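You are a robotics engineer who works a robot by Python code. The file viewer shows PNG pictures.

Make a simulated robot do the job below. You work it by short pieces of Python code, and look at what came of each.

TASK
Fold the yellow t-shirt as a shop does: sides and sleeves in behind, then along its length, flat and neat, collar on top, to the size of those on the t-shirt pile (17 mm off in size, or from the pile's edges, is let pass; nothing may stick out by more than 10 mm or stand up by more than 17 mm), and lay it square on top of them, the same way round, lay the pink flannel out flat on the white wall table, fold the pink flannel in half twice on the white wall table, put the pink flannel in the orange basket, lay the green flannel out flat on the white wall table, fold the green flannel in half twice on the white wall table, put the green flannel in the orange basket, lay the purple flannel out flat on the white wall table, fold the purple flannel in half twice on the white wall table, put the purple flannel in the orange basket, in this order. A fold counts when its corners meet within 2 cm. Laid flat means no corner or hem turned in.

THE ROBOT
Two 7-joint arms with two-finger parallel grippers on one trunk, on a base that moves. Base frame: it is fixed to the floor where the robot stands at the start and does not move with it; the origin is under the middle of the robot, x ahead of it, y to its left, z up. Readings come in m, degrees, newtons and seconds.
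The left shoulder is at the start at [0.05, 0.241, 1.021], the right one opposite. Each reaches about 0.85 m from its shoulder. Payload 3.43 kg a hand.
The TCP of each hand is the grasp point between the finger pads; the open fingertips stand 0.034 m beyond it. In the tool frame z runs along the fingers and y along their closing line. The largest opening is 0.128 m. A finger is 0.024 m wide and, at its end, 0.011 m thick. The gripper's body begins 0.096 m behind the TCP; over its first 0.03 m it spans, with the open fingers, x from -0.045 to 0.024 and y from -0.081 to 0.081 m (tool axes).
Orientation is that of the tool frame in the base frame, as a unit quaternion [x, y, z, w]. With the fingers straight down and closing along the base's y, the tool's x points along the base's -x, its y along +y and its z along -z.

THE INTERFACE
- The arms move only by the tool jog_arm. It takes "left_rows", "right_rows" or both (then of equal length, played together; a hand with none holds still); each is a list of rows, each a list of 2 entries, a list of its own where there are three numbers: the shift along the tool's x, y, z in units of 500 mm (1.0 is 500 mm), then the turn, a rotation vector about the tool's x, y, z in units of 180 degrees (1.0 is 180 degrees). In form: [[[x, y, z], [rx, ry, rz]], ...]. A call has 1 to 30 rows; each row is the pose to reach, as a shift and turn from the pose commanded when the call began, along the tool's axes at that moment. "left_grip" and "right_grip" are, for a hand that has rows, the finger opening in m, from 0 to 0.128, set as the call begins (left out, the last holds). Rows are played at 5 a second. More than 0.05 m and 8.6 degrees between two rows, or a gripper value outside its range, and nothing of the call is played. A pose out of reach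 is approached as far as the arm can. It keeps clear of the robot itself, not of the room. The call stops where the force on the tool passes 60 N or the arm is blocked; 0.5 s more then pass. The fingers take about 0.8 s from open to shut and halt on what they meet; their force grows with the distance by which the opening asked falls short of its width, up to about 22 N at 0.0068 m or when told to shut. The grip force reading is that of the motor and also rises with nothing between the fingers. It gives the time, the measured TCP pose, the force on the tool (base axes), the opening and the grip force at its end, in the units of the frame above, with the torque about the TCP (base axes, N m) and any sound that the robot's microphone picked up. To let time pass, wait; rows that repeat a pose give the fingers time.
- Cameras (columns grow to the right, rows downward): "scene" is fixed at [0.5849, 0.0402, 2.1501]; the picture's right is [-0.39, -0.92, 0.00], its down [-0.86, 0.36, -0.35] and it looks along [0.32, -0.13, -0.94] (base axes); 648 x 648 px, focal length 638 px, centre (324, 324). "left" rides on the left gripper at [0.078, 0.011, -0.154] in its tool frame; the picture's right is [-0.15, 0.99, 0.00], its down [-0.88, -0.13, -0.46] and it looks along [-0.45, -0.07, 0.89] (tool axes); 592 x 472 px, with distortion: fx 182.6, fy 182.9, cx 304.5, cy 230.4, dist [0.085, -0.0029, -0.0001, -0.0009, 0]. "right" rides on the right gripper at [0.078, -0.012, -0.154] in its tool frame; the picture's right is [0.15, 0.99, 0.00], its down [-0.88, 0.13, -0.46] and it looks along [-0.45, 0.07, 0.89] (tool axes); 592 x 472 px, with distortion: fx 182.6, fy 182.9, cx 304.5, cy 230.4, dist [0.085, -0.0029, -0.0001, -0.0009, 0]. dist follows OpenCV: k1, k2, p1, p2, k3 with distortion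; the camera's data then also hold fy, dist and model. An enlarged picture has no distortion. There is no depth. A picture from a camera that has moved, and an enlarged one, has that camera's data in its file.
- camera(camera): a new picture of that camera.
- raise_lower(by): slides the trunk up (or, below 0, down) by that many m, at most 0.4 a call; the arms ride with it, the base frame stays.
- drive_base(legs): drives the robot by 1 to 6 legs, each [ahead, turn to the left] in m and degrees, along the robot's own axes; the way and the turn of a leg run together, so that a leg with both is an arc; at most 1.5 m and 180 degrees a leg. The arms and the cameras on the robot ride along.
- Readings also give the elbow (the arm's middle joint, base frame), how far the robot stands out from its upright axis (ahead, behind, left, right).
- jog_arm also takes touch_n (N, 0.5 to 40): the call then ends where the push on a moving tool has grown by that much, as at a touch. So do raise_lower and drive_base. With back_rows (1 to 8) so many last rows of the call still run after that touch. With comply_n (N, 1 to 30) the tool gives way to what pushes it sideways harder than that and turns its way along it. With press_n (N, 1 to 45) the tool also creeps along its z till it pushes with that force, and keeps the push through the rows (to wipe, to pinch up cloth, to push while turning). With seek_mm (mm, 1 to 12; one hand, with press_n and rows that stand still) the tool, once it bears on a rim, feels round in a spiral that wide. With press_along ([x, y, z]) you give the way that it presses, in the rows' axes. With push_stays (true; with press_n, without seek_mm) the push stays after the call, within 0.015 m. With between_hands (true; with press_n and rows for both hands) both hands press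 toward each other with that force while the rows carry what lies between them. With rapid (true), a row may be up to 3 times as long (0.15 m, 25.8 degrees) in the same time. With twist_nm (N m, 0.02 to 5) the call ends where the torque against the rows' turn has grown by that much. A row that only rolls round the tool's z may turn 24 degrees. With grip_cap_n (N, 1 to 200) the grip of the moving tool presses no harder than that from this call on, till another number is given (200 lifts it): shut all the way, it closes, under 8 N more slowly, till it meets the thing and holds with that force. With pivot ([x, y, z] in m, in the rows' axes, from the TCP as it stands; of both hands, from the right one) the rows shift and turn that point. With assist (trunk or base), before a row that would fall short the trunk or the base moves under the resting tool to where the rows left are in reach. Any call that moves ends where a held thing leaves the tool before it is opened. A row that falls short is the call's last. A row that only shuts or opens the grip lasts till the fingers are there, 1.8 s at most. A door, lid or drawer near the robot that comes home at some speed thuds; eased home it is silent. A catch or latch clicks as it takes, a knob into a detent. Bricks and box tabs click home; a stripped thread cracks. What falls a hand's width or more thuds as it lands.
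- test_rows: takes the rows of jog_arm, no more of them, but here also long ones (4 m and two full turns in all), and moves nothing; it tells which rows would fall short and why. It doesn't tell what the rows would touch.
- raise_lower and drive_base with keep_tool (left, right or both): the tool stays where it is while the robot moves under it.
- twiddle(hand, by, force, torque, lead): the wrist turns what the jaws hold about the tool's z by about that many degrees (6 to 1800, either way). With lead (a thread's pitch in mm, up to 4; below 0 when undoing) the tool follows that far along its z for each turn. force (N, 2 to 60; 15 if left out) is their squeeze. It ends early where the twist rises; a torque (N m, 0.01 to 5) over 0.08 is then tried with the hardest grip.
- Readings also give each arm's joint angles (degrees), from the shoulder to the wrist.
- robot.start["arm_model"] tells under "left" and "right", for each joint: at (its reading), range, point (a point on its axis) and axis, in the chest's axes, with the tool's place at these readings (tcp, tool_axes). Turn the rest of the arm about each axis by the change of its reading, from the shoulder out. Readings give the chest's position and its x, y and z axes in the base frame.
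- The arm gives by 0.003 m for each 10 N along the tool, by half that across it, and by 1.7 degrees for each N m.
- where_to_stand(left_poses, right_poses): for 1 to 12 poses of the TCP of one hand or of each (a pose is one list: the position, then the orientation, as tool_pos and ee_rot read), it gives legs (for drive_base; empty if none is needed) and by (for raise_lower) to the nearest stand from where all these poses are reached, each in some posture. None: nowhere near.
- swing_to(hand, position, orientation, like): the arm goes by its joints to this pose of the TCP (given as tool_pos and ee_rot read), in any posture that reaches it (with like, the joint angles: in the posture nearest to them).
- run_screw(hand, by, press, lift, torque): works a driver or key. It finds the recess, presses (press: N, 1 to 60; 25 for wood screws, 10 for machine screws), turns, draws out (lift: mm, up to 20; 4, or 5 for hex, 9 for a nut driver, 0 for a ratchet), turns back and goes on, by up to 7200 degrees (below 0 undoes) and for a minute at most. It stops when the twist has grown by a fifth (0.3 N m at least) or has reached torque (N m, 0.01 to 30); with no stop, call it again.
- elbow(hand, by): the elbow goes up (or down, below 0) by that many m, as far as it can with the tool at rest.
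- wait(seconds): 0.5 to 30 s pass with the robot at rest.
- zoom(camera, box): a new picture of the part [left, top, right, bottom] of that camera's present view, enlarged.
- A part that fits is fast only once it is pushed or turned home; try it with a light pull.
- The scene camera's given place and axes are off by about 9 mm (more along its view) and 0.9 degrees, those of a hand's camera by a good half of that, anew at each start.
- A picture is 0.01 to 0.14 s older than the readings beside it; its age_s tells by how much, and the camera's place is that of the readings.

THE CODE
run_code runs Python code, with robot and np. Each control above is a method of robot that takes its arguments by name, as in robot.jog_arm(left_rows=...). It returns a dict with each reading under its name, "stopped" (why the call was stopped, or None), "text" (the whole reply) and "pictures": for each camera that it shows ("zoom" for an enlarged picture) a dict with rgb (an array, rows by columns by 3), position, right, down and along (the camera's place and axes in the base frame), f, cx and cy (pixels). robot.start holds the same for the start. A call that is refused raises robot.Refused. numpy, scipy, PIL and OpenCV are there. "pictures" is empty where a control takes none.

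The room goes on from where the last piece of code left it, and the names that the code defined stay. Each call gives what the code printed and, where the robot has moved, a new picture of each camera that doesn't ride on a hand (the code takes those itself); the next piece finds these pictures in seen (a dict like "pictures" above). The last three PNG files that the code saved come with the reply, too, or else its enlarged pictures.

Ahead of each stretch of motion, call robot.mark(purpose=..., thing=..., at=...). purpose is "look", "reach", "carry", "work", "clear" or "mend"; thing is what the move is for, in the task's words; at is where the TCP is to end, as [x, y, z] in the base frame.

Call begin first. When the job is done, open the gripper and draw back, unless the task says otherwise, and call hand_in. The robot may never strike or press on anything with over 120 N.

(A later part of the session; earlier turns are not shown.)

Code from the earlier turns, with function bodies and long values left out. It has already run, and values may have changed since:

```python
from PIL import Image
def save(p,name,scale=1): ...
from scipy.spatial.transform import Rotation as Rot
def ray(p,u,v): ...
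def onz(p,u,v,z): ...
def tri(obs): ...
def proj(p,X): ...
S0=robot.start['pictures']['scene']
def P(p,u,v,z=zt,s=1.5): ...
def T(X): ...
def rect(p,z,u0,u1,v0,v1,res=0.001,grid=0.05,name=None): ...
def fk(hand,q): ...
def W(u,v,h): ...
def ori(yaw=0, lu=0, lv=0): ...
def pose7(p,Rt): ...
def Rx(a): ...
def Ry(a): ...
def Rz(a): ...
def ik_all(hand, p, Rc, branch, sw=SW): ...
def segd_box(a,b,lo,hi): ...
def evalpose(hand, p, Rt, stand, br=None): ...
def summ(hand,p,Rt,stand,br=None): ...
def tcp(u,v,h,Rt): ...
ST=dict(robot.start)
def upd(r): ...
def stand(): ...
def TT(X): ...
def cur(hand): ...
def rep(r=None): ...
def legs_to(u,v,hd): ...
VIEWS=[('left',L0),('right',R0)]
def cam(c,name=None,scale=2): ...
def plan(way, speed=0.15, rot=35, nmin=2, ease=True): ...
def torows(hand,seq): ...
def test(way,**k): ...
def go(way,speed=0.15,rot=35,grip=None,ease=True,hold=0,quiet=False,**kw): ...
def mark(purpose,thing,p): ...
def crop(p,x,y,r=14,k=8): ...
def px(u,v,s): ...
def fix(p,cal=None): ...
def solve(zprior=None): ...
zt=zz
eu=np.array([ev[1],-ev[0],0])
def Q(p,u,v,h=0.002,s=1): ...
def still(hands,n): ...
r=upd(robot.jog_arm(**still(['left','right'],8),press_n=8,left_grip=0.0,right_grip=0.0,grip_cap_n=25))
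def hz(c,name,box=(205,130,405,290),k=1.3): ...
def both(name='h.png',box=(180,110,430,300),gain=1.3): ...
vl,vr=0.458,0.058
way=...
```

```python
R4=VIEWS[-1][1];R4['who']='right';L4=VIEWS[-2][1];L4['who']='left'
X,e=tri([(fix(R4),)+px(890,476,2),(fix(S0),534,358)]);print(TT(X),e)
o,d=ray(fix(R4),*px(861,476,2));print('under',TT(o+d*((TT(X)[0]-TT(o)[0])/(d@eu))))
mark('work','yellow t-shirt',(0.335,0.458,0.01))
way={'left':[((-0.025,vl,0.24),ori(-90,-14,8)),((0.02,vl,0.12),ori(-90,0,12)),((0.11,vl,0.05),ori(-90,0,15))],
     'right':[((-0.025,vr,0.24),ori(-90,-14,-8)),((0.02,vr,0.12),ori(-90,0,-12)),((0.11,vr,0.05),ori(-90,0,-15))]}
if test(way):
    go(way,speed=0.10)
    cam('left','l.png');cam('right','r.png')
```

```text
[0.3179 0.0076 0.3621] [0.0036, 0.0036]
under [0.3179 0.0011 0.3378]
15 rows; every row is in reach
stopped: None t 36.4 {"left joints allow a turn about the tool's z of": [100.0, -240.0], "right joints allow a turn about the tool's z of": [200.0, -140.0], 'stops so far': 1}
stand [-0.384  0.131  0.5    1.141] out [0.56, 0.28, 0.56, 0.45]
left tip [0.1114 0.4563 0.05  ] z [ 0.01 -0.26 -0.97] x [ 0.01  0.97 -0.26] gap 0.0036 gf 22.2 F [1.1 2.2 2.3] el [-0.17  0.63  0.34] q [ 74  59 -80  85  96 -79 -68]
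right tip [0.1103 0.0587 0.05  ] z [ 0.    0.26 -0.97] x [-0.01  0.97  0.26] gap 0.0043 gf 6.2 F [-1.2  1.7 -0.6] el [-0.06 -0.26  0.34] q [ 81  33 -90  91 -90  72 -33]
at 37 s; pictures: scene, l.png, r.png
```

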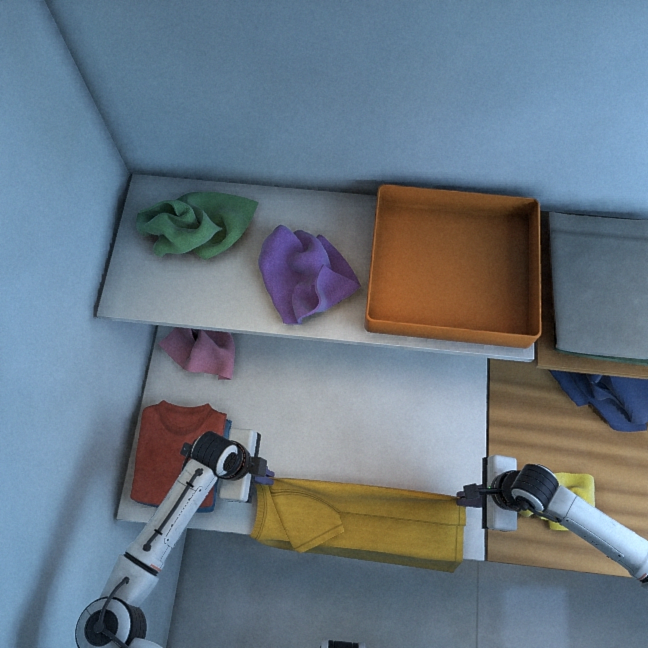

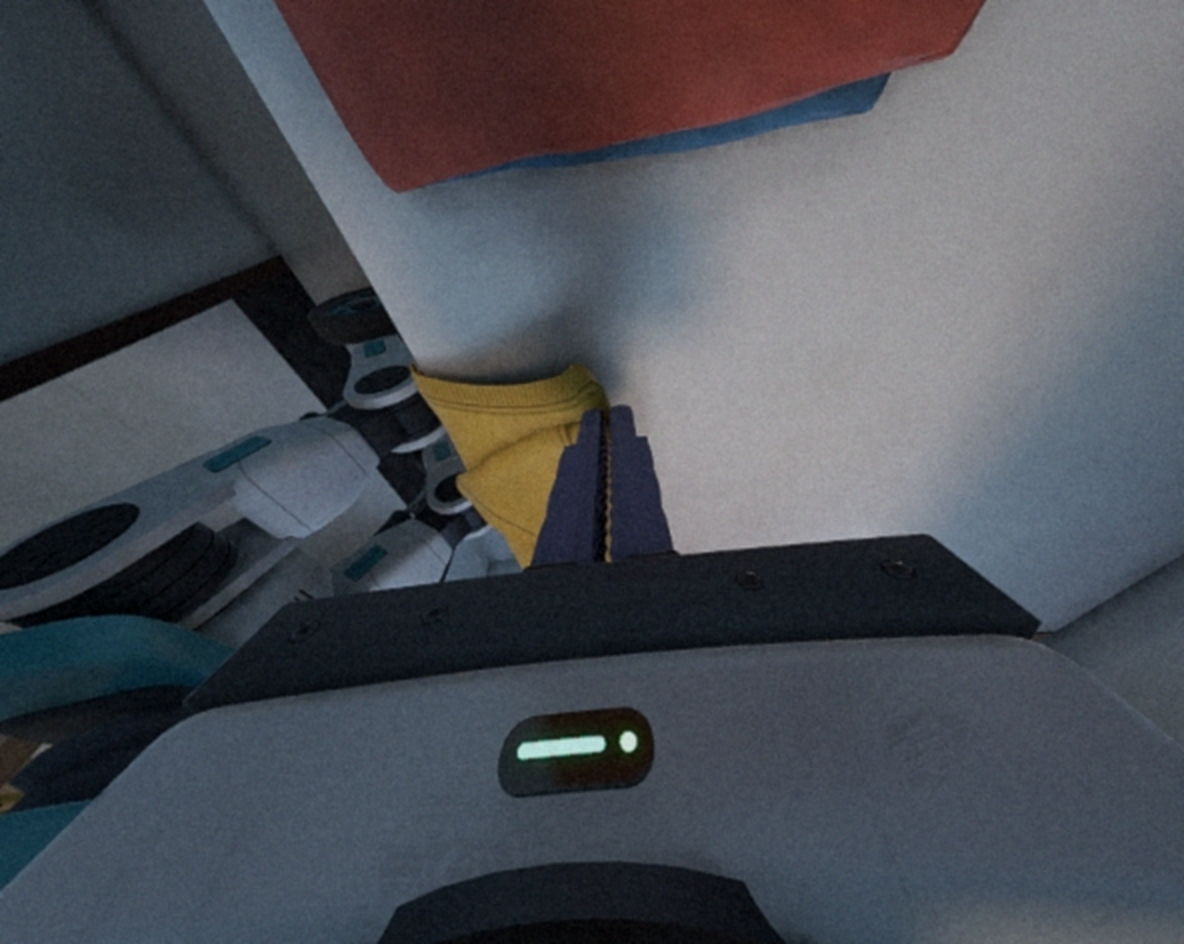

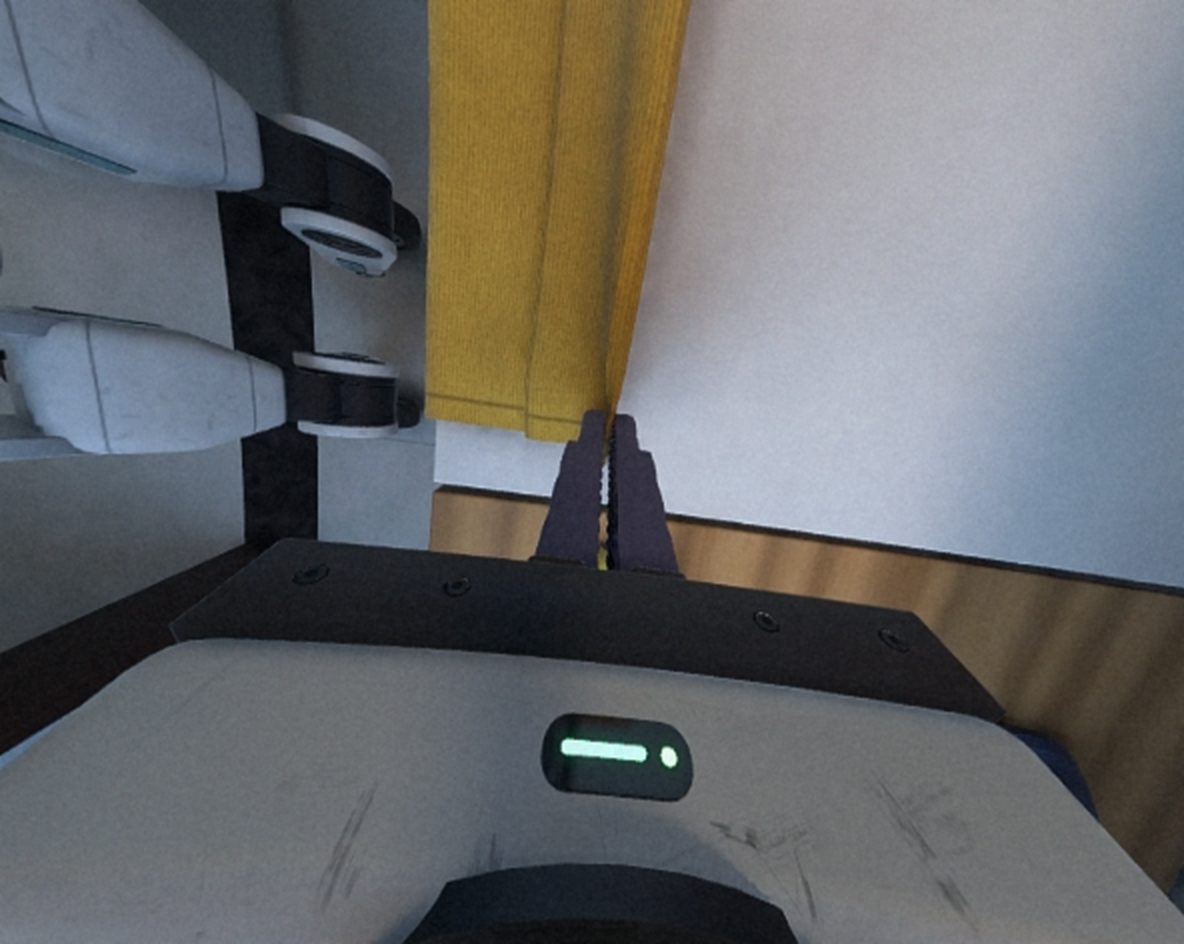

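```python
r=upd(robot.drive_base(legs=[[0.115,0]]));rep(r)
def sz(name='s.png',box=(225,325,505,605),k=1.5):
    p=robot.zoom(camera='scene',box=list(box))['pictures']['zoom']
    if name: save(p,name,k)
    return p
s=stand()
for h,p,Rt in [('left',(0.335,vl,0.012),ori(-90,-10,20)),('right',(0.335,vr,0.012),ori(-90,-10,-15))]: print(summ(h,tcp(*p,Rt),Rt,s))
way={'left':[((0.29,vl,0.025),ori(-90,-5,18)),((0.335,vl,0.012),ori(-90,-10,20))],
     'right':[((0.29,vr,0.025),ori(-90,-5,-15)),((0.335,vr,0.012),ori(-90,-10,-15))]}
if not r['stopped'] and test(way):
    go(way,speed=0.07)
    both();sz()
```

```text
stopped: None t 38.4 {'stops so far': 1}
stand [-0.269  0.132  0.4    1.141] out [0.56, 0.28, 0.56, 0.45]
left tip [0.227  0.4581 0.0501] z [ 0.   -0.26 -0.97] x [ 0.01  0.97 -0.26] gap 0.0036 gf 22.4 F [2.5 2.1 2.8] el [-0.05  0.63  0.34] q [ 74  59 -80  84  97 -79 -68]
right tip [0.2261 0.0603 0.0499] z [ 0.    0.26 -0.97] x [-0.01  0.97  0.26] gap 0.0043 gf 5.4 F [-1.6  1.9 -0.3] el [ 0.06 -0.26  0.34] q [ 81  33 -90  91 -90  72 -32]
sw -59..135 q@59 [ 56  40 -46  57  77 -81 -87] el [-0.01  0.56  0.26] wall(min sw) 0.36 wall 0.15 shelf 0.01
sw 6..141 q@59 [  62   19  -61   68 -117   78  -51] el [ 0.05 -0.19  0.25] wall(min sw) 0.79 wall 0.90 shelf 0.01
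6 rows; every row is in reach
stopped: None t 41.6 {"left joints allow a turn about the tool's z of": [80.0, -260.0], "right joints allow a turn about the tool's z of": [220.0, -120.0], 'stops so far': 1}
stand [-0.269  0.132  0.4    1.141] out [0.65, 0.28, 0.51, 0.41]
left tip [0.3356 0.4578 0.0122] z [ 0.16 -0.34 -0.92] x [ 0.06  0.94 -0.34] gap 0.0036 gf 21.9 F [1.1 2.6 3. ] el [-0.    0.58  0.31] q [ 70  45 -76  57  98 -70 -87]
right tip [0.3355 0.0585 0.0128] z [ 0.17  0.26 -0.95] x [-0.04  0.97  0.25] gap 0.0043 gf 6.2 F [-0.7  2.   1.3] el [ 0.07 -0.21  0.32] q [ 77  24 -90  69 -95  63 -46]
at 42 s; pictures: scene, h.png, s.png
```

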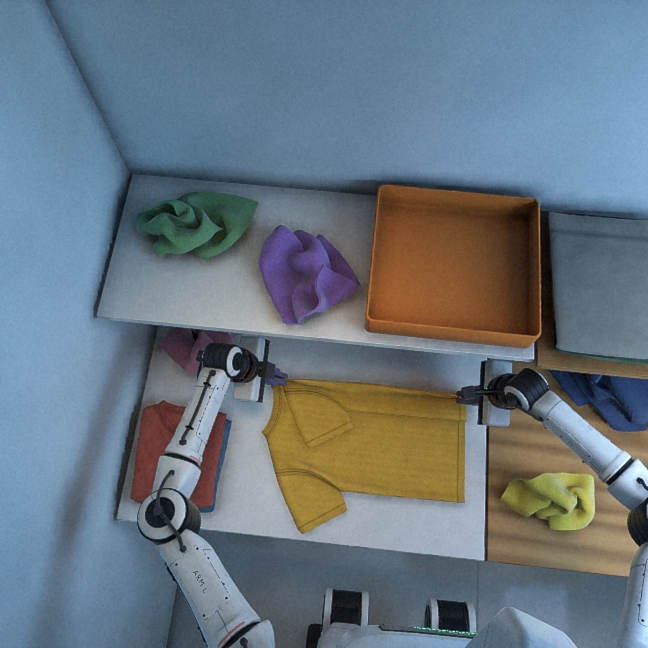

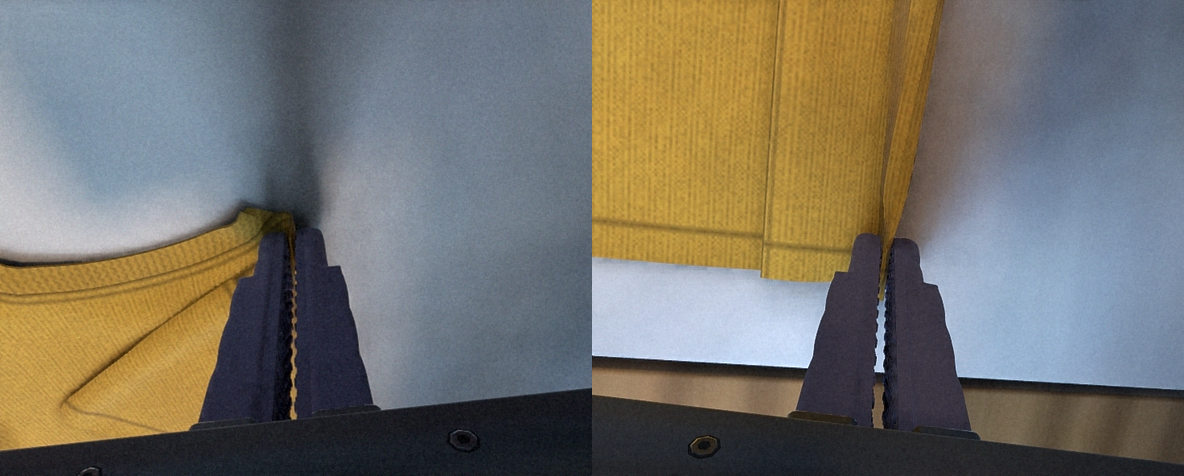

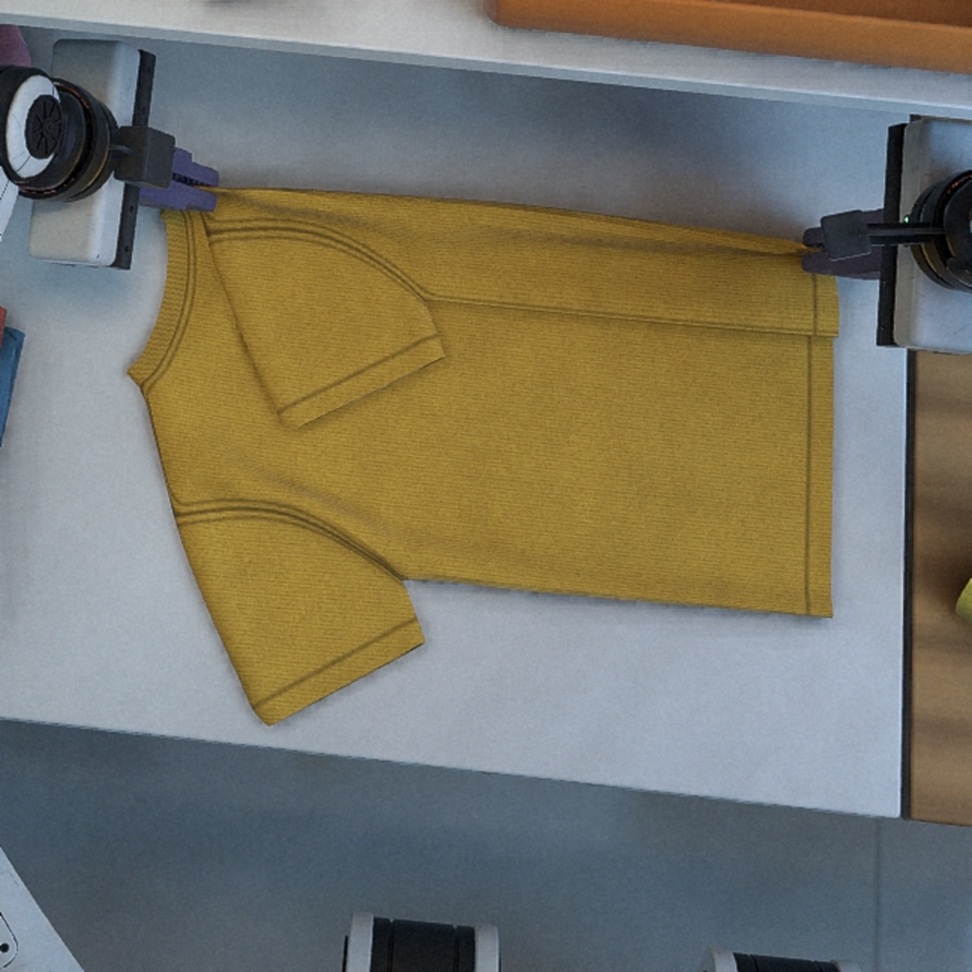

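```python
mark('clear','yellow t-shirt',(0.30,vl,0.07))
go({'left':[((0.347,vl,0.015),ori(-90,-10,20))],'right':[((0.347,vr,0.015),ori(-90,-10,-15))]},speed=0.03,grip={'left':0.035,'right':0.035},hold=1,quiet=True)
both('h0.png')
go({'left':[((0.347,vl+0.008,0.04),ori(-90,-14,20)),((0.30,vl,0.07),ori(-90,-10,18))],'right':[((0.347,vr-0.008,0.04),ori(-90,-14,-15)),((0.30,vr,0.07),ori(-90,-10,-15))]},speed=0.08)
both('h.png')
def top(name='top.png',h=0.005,u0=-0.03,u1=0.43,v0=-0.02,v1=0.56,res=0.0005,grid=0.05):
    c=np.array([W(u,v,h) for u in(u0,u1) for v in(v0,v1)]);q=proj(fix(S0),c);lo=q.min(0)-2;hi=q.max(0)+2;m=(lo+hi)/2;w=max(hi-lo)/2
    box=[int(max(0,m[0]-w)),int(max(0,m[1]-w)),int(min(648,m[0]+w)),int(min(648,m[1]+w))]
    p=robot.zoom(camera='scene',box=box)['pictures']['zoom']
    raw=rect(fix(p),zt+h,u0,u1,v0,v1,res,grid=grid,name=name)
    return p,raw
top();
```

```text
stopped: None t 44.9 {"left joints allow a turn about the tool's z of": [90.0, -250.0], "right joints allow a turn about the tool's z of": [210.0, -130.0], 'stops so far': 1}
stand [-0.269  0.132  0.4    1.141] out [0.62, 0.28, 0.55, 0.44]
left tip [0.2997 0.4581 0.0704] z [ 0.16 -0.3  -0.94] x [ 0.05  0.95 -0.3 ] gap 0.0346 gf 0.1 F [3.2 2.6 2.3] el [-0.03  0.62  0.34] q [ 75  55 -77  75  96 -74 -75]
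right tip [0.3001 0.0575 0.0694] z [ 0.17  0.26 -0.95] x [-0.05  0.96  0.26] gap 0.0353 gf 0.1 F [-0.6  1.7 -0.7] el [ 0.06 -0.24  0.35] q [ 82  30 -89  83 -95  68 -38]
at 45 s; pictures: scene, h0.png, h.png, top.png
```

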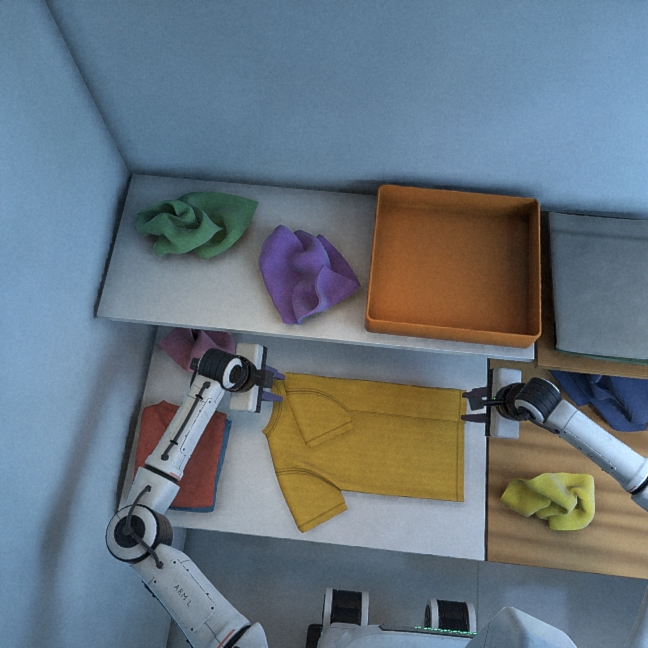

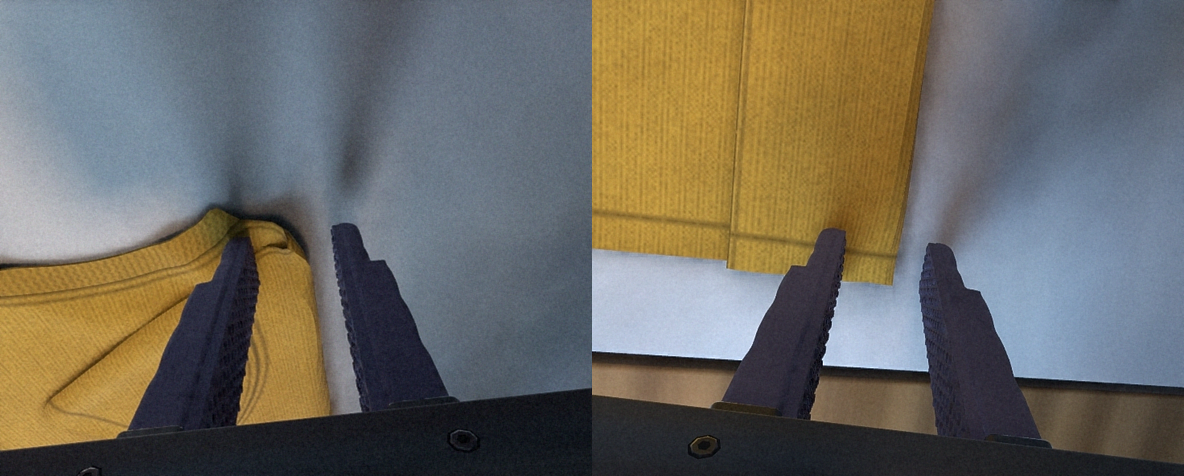

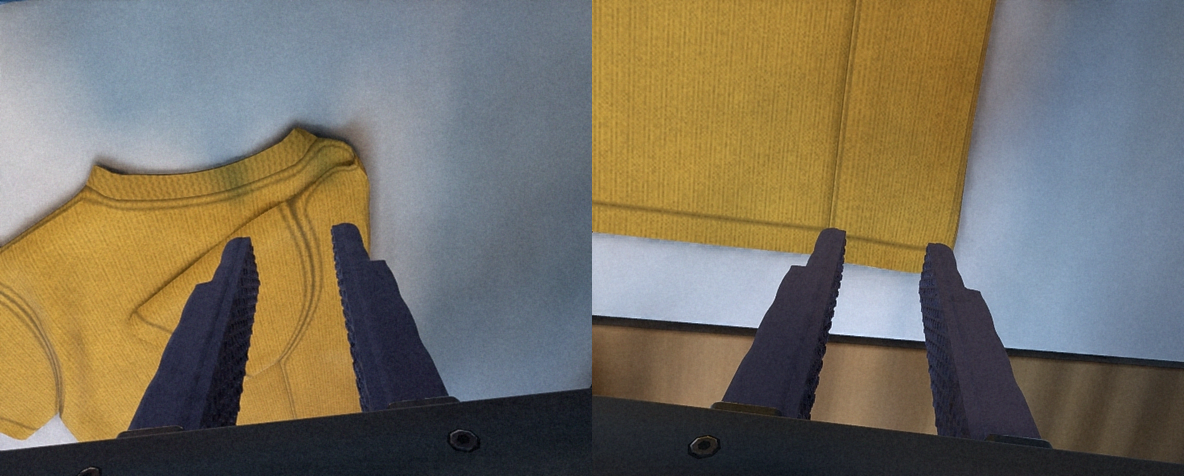

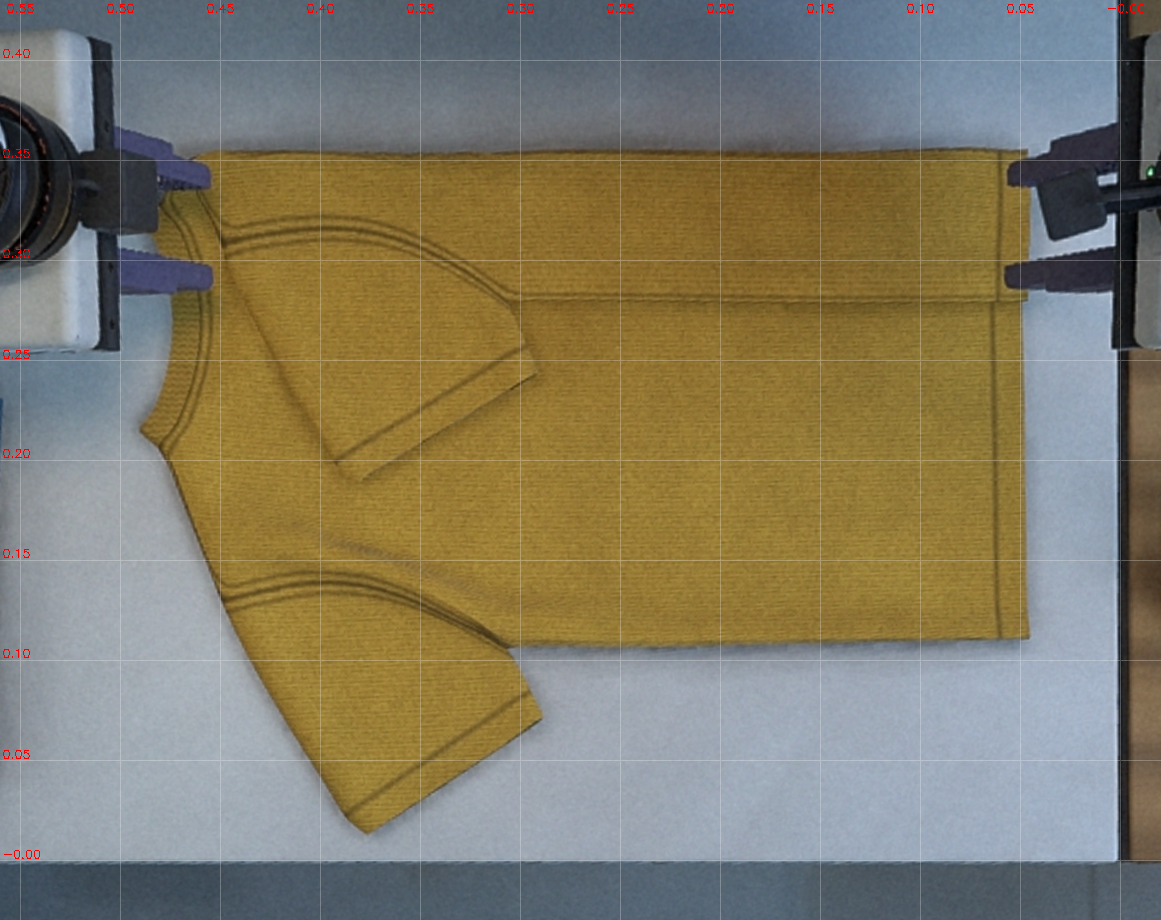

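```python
s=stand()
pl,pr=(0.039,0.372),(0.128,0.060)
print(summ('left',tcp(*pl,0.005,ori(-90)),ori(-90),s));print(summ('right',tcp(*pr,0.005,ori(-90)),ori(-90),s))
mark('reach','yellow t-shirt',pl+(0.005,))
way={'left':[((pl[0]+0.03,pl[1]+0.008,0.05),ori(-90)),(pl+(0.025,),ori(-90)),(pl+(0.007,),ori(-90))],
     'right':[((pr[0]+0.02,pr[1],0.05),ori(-90)),(pr+(0.025,),ori(-90)),(pr+(0.007,),ori(-90))]}
def press(hands,n=8,rows=7):
    r=upd(robot.jog_arm(**still(hands,rows),press_n=n));rep(r);return r
def pinch(hands,n=8,rows=3):
    r=upd(robot.jog_arm(**still(hands,rows),press_n=n,**{h+'_grip':0.0 for h in hands}));rep(r);return r
if test(way):
    go(way,speed=[0.2,0.1,0.05],grip={'left':0.024,'right':0.023})
    press(['left','right'])
    both()
```

```text
sw 54..119 q@59 [  22   51  -38  133   56 -107  -33] el [-0.13  0.61  0.2 ] wall(min sw) 0.12 wall 0.10 shelf 0.23
sw 48..144 q@59 [  53   24  -68  106 -121  103  -18] el [ 0.02 -0.22  0.22] wall(min sw) 0.90 wall 0.93 shelf 0.14
13 rows; every row is in reach
stopped: None t 47.8 {"left joints allow a turn about the tool's z of": [150.0, -190.0], "right joints allow a turn about the tool's z of": [180.0, -160.0], 'stops so far': 1}
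stand [-0.269  0.132  0.4    1.143] out [0.46, 0.28, 0.57, 0.42]
left tip [0.0387 0.3719 0.0079] z [-0.01 -0.   -1.  ] x [ 0.  1. -0.] gap 0.0236 gf 0.0 F [3.  1.8 3.4] el [-0.08  0.64  0.32] q [ 67  64 -89 133  69 -82 -20]
right tip [0.128  0.0598 0.0081] z [-0. -0. -1.] x [-0.  1. -0.] gap 0.0232 gf 0.2 F [-1.1  1.7  1.6] el [ 0.07 -0.23  0.34] q [  81   27  -99  106 -102   80   -8]
stopped: None t 49.4 {'left_mean force': [2.88, 1.12, 5.8], 'right_mean force': [-0.68, 1.23, 5.1], "left joints allow a turn about the tool's z of": [150.0, -200.0], "right joints allow a turn about the tool's z of": [200.0, -160.0], 'stops so far': 1}
stand [-0.269  0.132  0.4    1.143] out [0.46, 0.28, 0.57, 0.42]
left tip [0.0386 0.3718 0.0052] z [-0. -0. -1.] x [ 0.  1. -0.] gap 0.0236 gf 0.1 F [0.9 2.8 8.6] el [-0.08  0.64  0.32] q [ 67  64 -90 132  69 -82 -20]
right tip [0.128  0.0601 0.0049] z [ 0. -0. -1.] x [-0.  1. -0.] gap 0.0232 gf 0.0 F [-2.  0.  7.] el [ 0.07 -0.23  0.33] q [  80   27 -100  106 -102   80   -8]
at 49 s; pictures: scene, h.png
```

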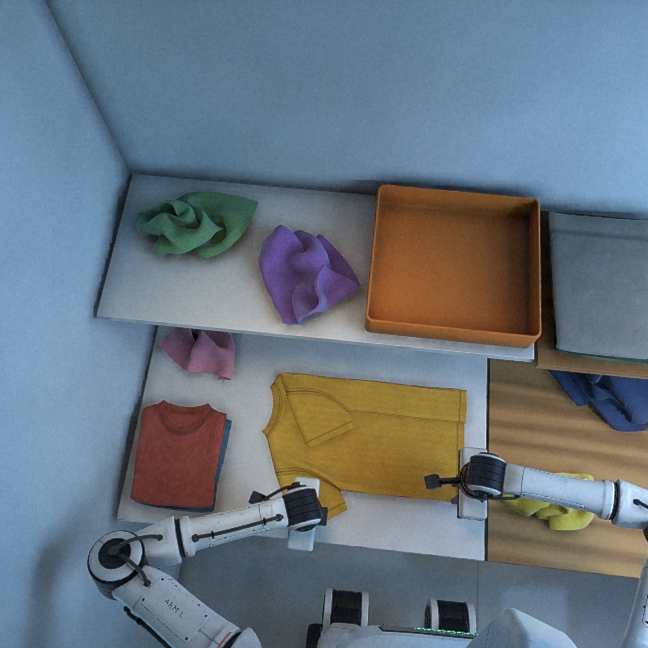

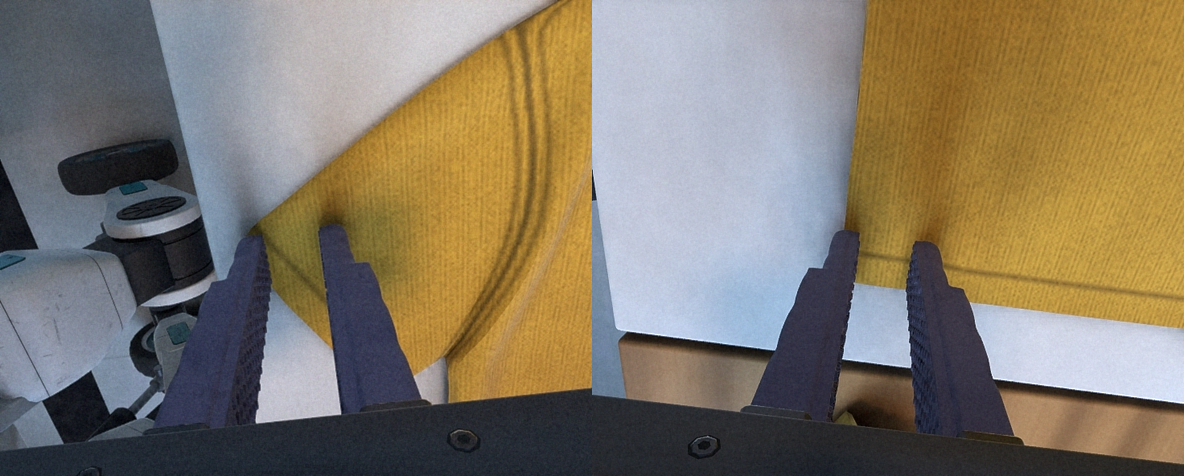

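```python
pinch(['left','right'])
both();top();
```

```text
stopped: None t 55.0 {'left_mean force': [3.18, 0.65, 8.28], 'right_mean force': [0.64, 1.66, 8.32], "left joints allow a turn about the tool's z of": [150.0, -200.0], "right joints allow a turn about the tool's z of": [200.0, -160.0], 'stops so far': 1}
stand [-0.269  0.132  0.4    1.143] out [0.46, 0.28, 0.57, 0.42]
left tip [0.0388 0.3717 0.0052] z [-0.01 -0.   -1.  ] x [ 0.  1. -0.] gap 0.0022 gf 21.5 F [2.5 2.2 8.3] el [-0.08  0.64  0.32] q [ 66  63 -89 132  69 -82 -21]
right tip [0.1283 0.0606 0.0049] z [ 0.   -0.01 -1.  ] x [-0.    1.   -0.01] gap 0.0059 gf 2.8 F [-0.3  1.8  8.3] el [ 0.07 -0.23  0.33] q [  80   26 -100  106 -102   80   -8]
at 55 s; pictures: scene, h.png, top.png
```

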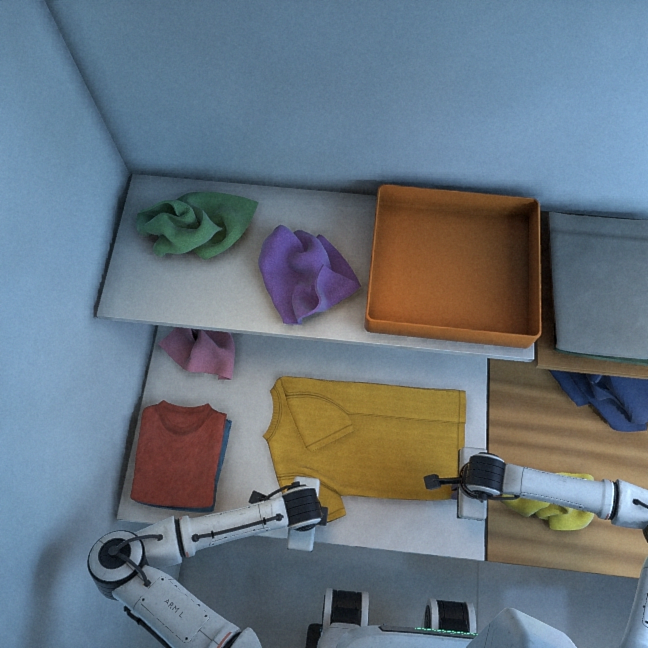

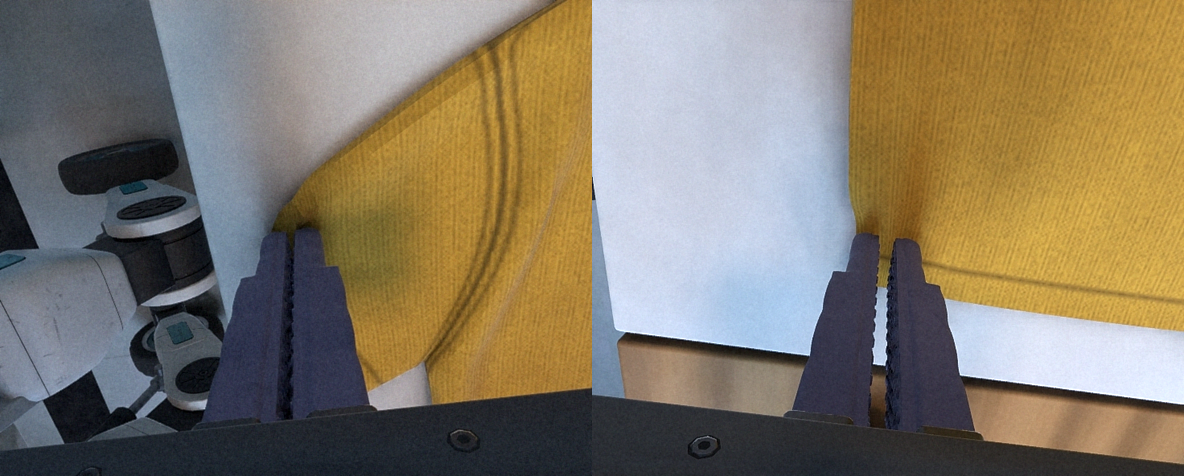

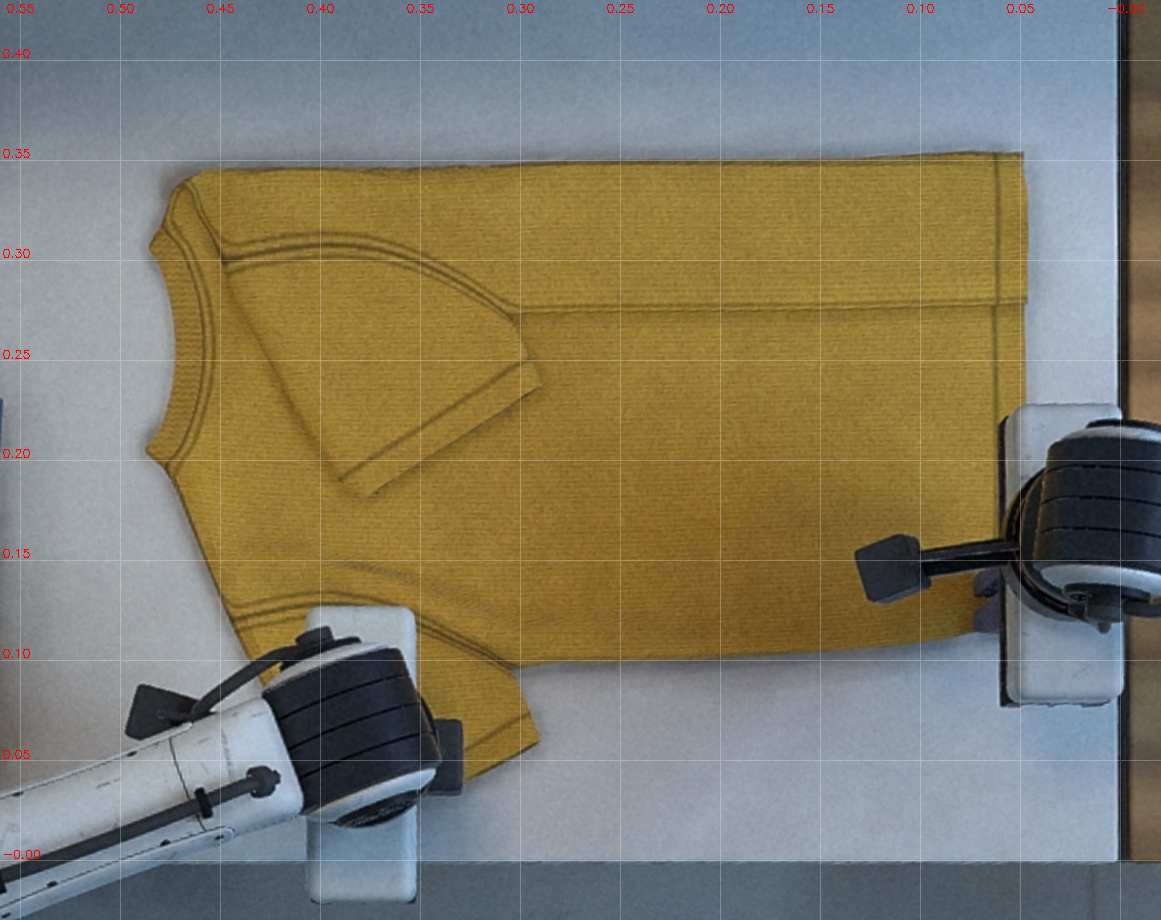

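```python
r=upd(robot.jog_arm(**still(['right'],3),right_grip=0.0));rep(r)
both('h.png',box=(265,170,345,250),gain=1.6);
```

```text
stopped: None t 55.7 {'left_mean force': [3.16, 0.64, 8.28], 'right_mean force': [0.51, 1.67, 8.24], "right joints allow a turn about the tool's z of": [200.0, -160.0], 'stops so far': 1}
stand [-0.269  0.132  0.4    1.143] out [0.46, 0.28, 0.57, 0.42]
left tip [0.0388 0.3717 0.0052] z [-0.01 -0.   -1.  ] x [ 0.  1. -0.] gap 0.0022 gf 21.6 F [2.5 2.1 8.2] el [-0.08  0.64  0.32] q [ 66  63 -89 132  69 -82 -21]
right tip [0.1283 0.0606 0.0049] z [ 0.   -0.01 -1.  ] x [-0.    1.   -0.01] gap 0.0059 gf 2.8 F [-0.6  1.6  8.1] el [ 0.07 -0.23  0.33] q [  80   26 -100  106 -102   80   -8]
at 56 s; pictures: scene, h.png
```

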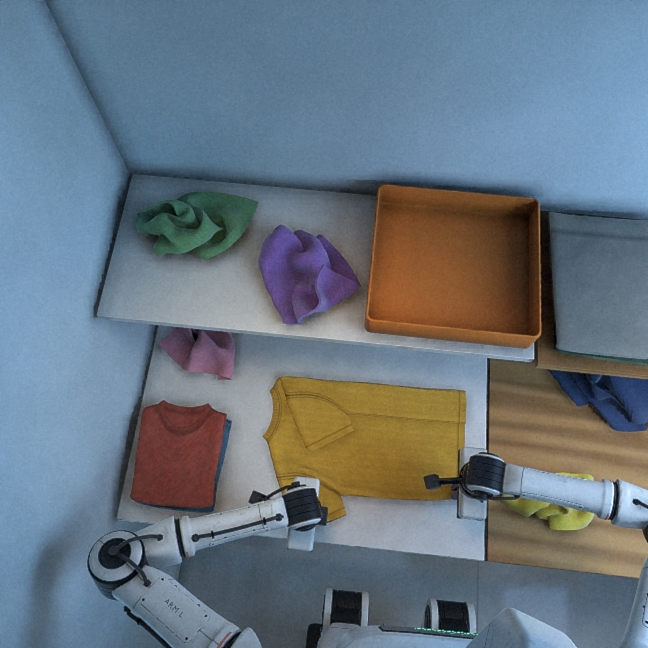

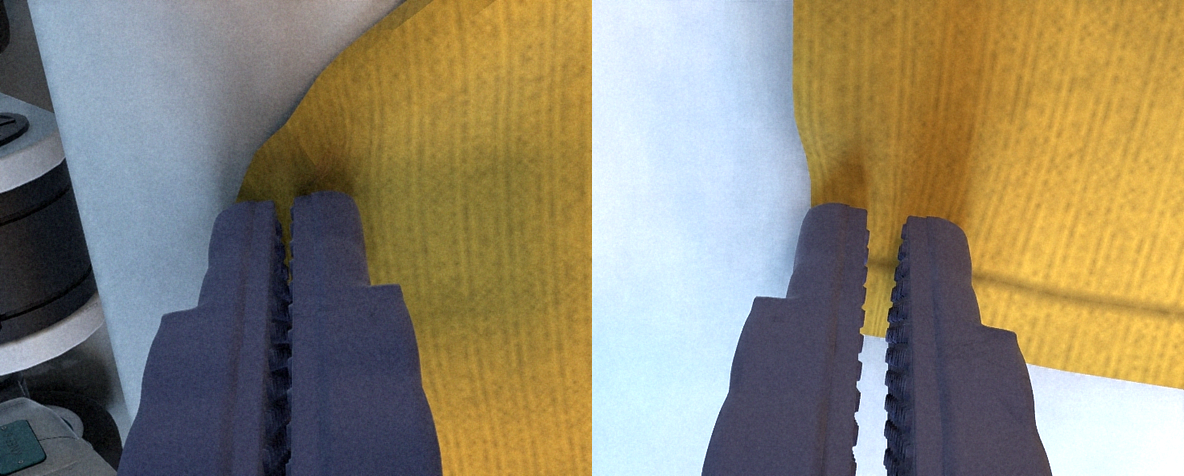

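```python
mark('mend','yellow t-shirt',(0.132,0.06,0.005))
go({'right':[((0.129,0.060,0.016),ori(-90))]},speed=0.04,quiet=True)
both('h0.png',box=(245,150,365,270),gain=1.5);rep()
```

```text
stopped: stopped in row 4 (right hand): the held thing left the tool; the commanded pose is now the measured one t 57.5 {"right joints allow a turn about the tool's z of": [180.0, -160.0], 'stops so far': 1, 'stopped in row 4 (right hand)': 'the held thing left the tool; the commanded pose is now the measured one'}
stand [-0.269  0.132  0.4    1.143] out [0.46, 0.28, 0.57, 0.42]
left tip [0.0389 0.3717 0.0058] z [-0.01 -0.   -1.  ] x [ 0.  1. -0.] gap 0.0022 gf 22.2 F [2.4 2.  4. ] el [-0.08  0.64  0.32] q [ 67  64 -89 132  69 -82 -21]
right tip [0.1288 0.0594 0.0127] z [-0.  0. -1.] x [0. 1. 0.] gap 0.0 gf 14.9 F [-0.8  0.9  0.2] el [ 0.07 -0.23  0.34] q [  81   27  -99  106 -101   80   -8]
stand [-0.269  0.132  0.4    1.143] out [0.46, 0.28, 0.57, 0.42]
left tip [0.0389 0.3717 0.0058] z [-0.01 -0.   -1.  ] x [ 0.  1. -0.] gap 0.0022 gf 22.2 F [2.4 2.  4. ] el [-0.08  0.64  0.32] q [ 67  64 -89 132  69 -82 -21]
right tip [0.1288 0.0594 0.0127] z [-0.  0. -1.] x [0. 1. 0.] gap 0.0 gf 14.9 F [-0.8  0.9  0.2] el [ 0.07 -0.23  0.34] q [  81   27  -99  106 -101   80   -8]
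at 57 s; pictures: scene, h0.png
```

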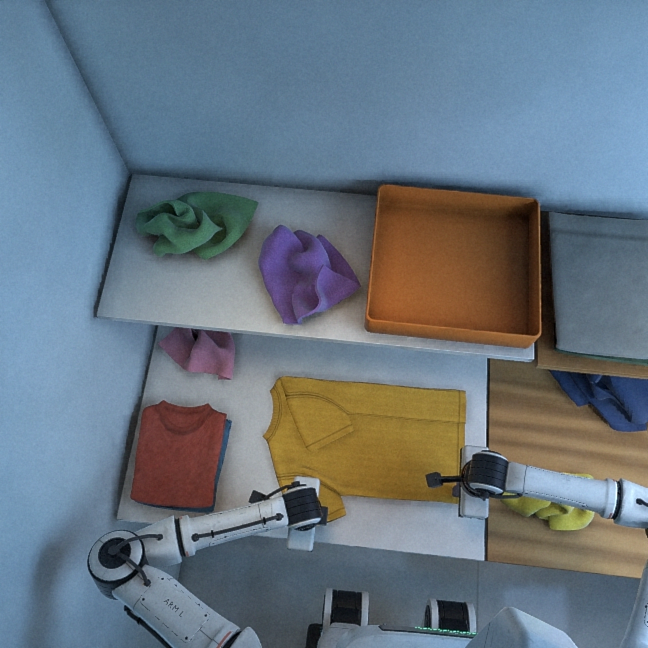

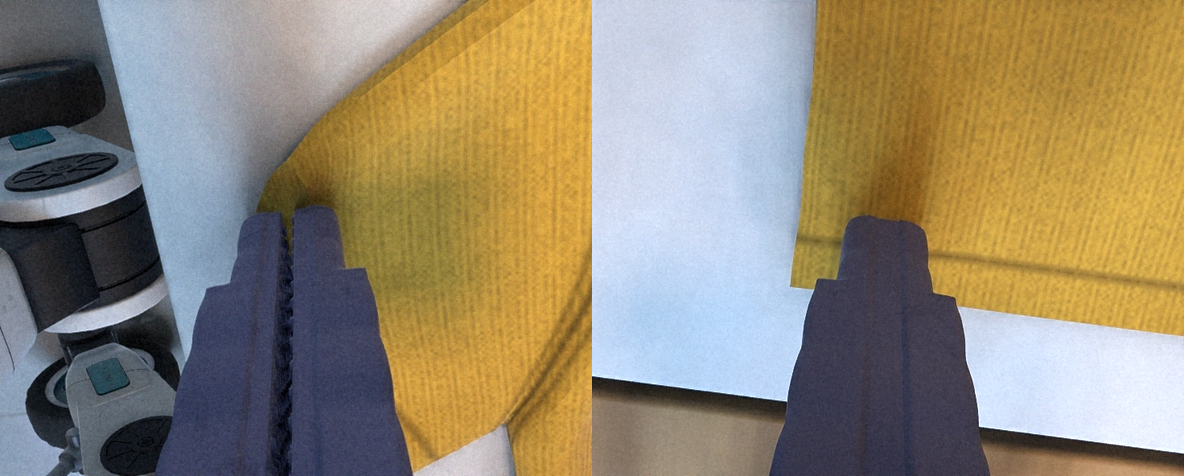

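```python
pz=hz('right',None,box=(245,150,365,270));print(pz['rgb'].shape)
c=Q(pz,199,287,0.005);print(c,Q(pz,225,5,0.005))
pr=(c[0]+0.005+0.019,c[1]+0.015)
go({'right':[(pr+(0.012,),ori(-90)),(pr+(0.007,),ori(-90))]},speed=0.02,grip={'right':0.038},quiet=True)
press(['right']);pinch(['right'])
both('h.png',box=(245,150,365,270),gain=1.5);top();
```

```text
(476, 592, 3)
[0.1041 0.0445 0.005 ] [0.1037 0.1218 0.005 ]
stopped: None t 60.2 {'left_mean force': [2.79, 0.67, 3.71], 'right_mean force': [-0.24, 1.69, 5.68], "right joints allow a turn about the tool's z of": [200.0, -160.0], 'stops so far': 1}
stand [-0.269  0.132  0.4    1.143] out [0.46, 0.28, 0.57, 0.42]
left tip [0.0388 0.3717 0.0057] z [-0.01 -0.   -1.  ] x [ 0.  1. -0.] gap 0.0022 gf 21.5 F [2.4 2.  3.8] el [-0.08  0.64  0.32] q [ 67  64 -89 132  69 -82 -21]
right tip [0.1288 0.0593 0.0049] z [ 0. -0. -1.] x [ 0.  1. -0.] gap 0.038 gf 0.0 F [-0.6  1.4  7.1] el [ 0.07 -0.23  0.33] q [  80   27  -99  106 -102   79   -8]
stopped: None t 63.0 {'left_mean force': [3.47, 1.04, 4.2], 'right_mean force': [1.76, 3.02, 7.68], "right joints allow a turn about the tool's z of": [200.0, -160.0], 'stops so far': 1}
stand [-0.269  0.132  0.4    1.143] out [0.46, 0.28, 0.57, 0.42]
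left tip [0.0387 0.3718 0.0058] z [-0.01 -0.   -1.  ] x [ 0.  1. -0.] gap 0.0022 gf 22.0 F [2.4 2.6 4. ] el [-0.08  0.64  0.32] q [ 67  64 -89 132  69 -82 -21]
right tip [0.1288 0.0601 0.005 ] z [ 0.  0. -1.] x [-0.  1.  0.] gap 0.0034 gf 22.1 F [0.2 3.8 7.5] el [ 0.07 -0.23  0.33] q [  80   27  -99  106 -102   79   -8]
at 63 s; pictures: scene, h.png, top.png
```

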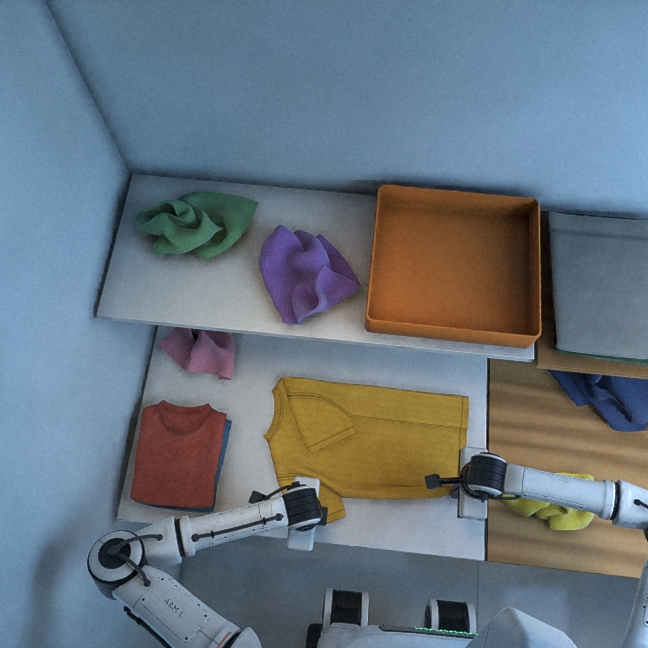

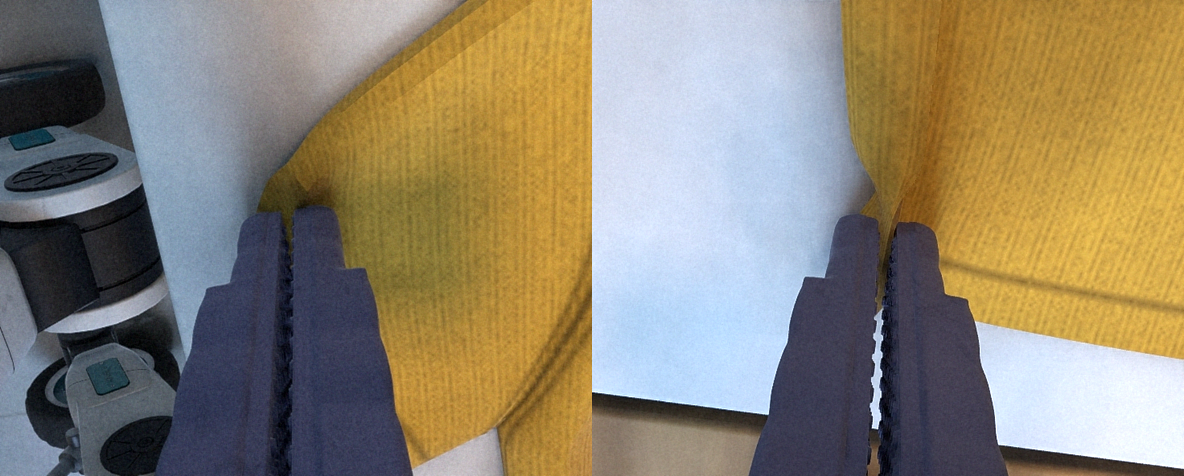

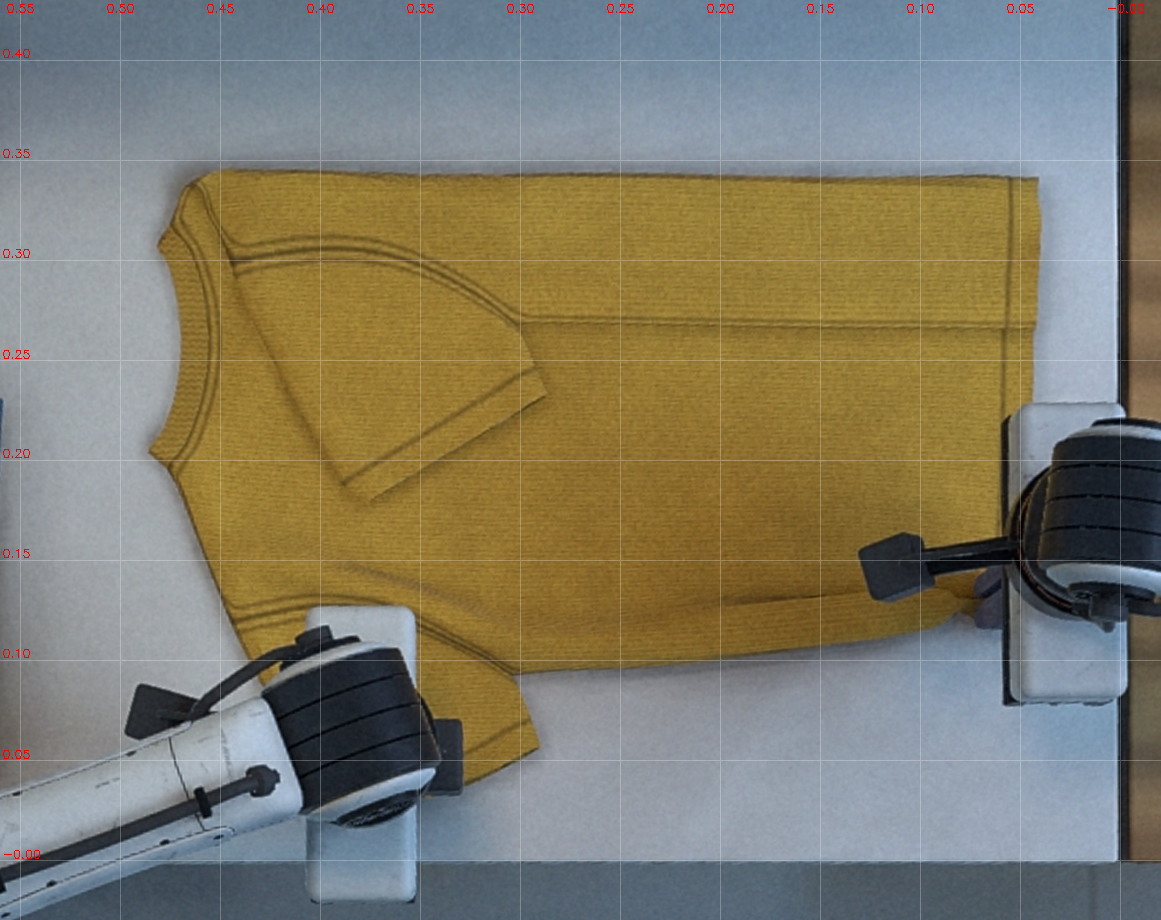

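```python
mark('work','yellow t-shirt',(0.295,0.372,0.015))
way={'left':[],'right':[]}
for th in (25,55,90,120,148):
    t=np.radians(th);f=th/180
    way['left'].append(((0.167-0.128*np.cos(t),0.373,0.006+0.110*np.sin(t)),ori(-90,-10*f,28*f)))
    way['right'].append(((0.164-0.035*np.cos(t),0.059,0.006+0.036*np.sin(t)),ori(-90)))
s=stand()
for p,Rm in way['left']: print(summ('left',tcp(*p,Rm),Rm,s))
if test(way):
    go(way,speed=0.09)
    both('h.png',box=(150,40,460,290));top();
```

```text
sw 54..117 q@59 [  25   53  -31  135   66 -108  -33] el [-0.12  0.62  0.22] wall(min sw) 0.11 wall 0.09 shelf 0.22
sw 54..114 q@59 [  35   55  -30  128   75 -106  -36] el [-0.1   0.62  0.24] wall(min sw) 0.10 wall 0.09 shelf 0.19
sw 48..119 q@59 [  46   53  -35  113   79 -101  -45] el [-0.07  0.61  0.26] wall(min sw) 0.13 wall 0.10 shelf 0.12
sw 33..123 q@59 [ 51  49 -40  98  79 -94 -55] el [-0.05  0.6   0.26] wall(min sw) 0.18 wall 0.11 shelf 0.06
sw 14..129 q@59 [ 51  45 -43  85  79 -86 -66] el [-0.04  0.58  0.25] wall(min sw) 0.24 wall 0.13 shelf 0.03
13 rows; every row is in reach
stopped: None t 67.5 {"left joints allow a turn about the tool's z of": [100.0, -240.0], "right joints allow a turn about the tool's z of": [190.0, -150.0], 'stops so far': 1}
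stand [-0.269  0.132  0.4    1.141] out [0.6, 0.28, 0.54, 0.41]
left tip [0.2759 0.3733 0.0636] z [ 0.14 -0.39 -0.91] x [ 0.06  0.92 -0.39] gap 0.002 gf 22.0 F [2.8 3.4 2.4] el [-0.03  0.61  0.32] q [ 71  53 -75  85  96 -70 -65]
right tip [0.1929 0.0585 0.021 ] z [-0. -0. -1.] x [ 0.01  1.   -0.  ] gap 0.0032 gf 22.1 F [1.2 1.8 1. ] el [ 0.08 -0.21  0.34] q [ 82  24 -96  92 -98  81 -19]
at 67 s; pictures: scene, h.png, top.png
```

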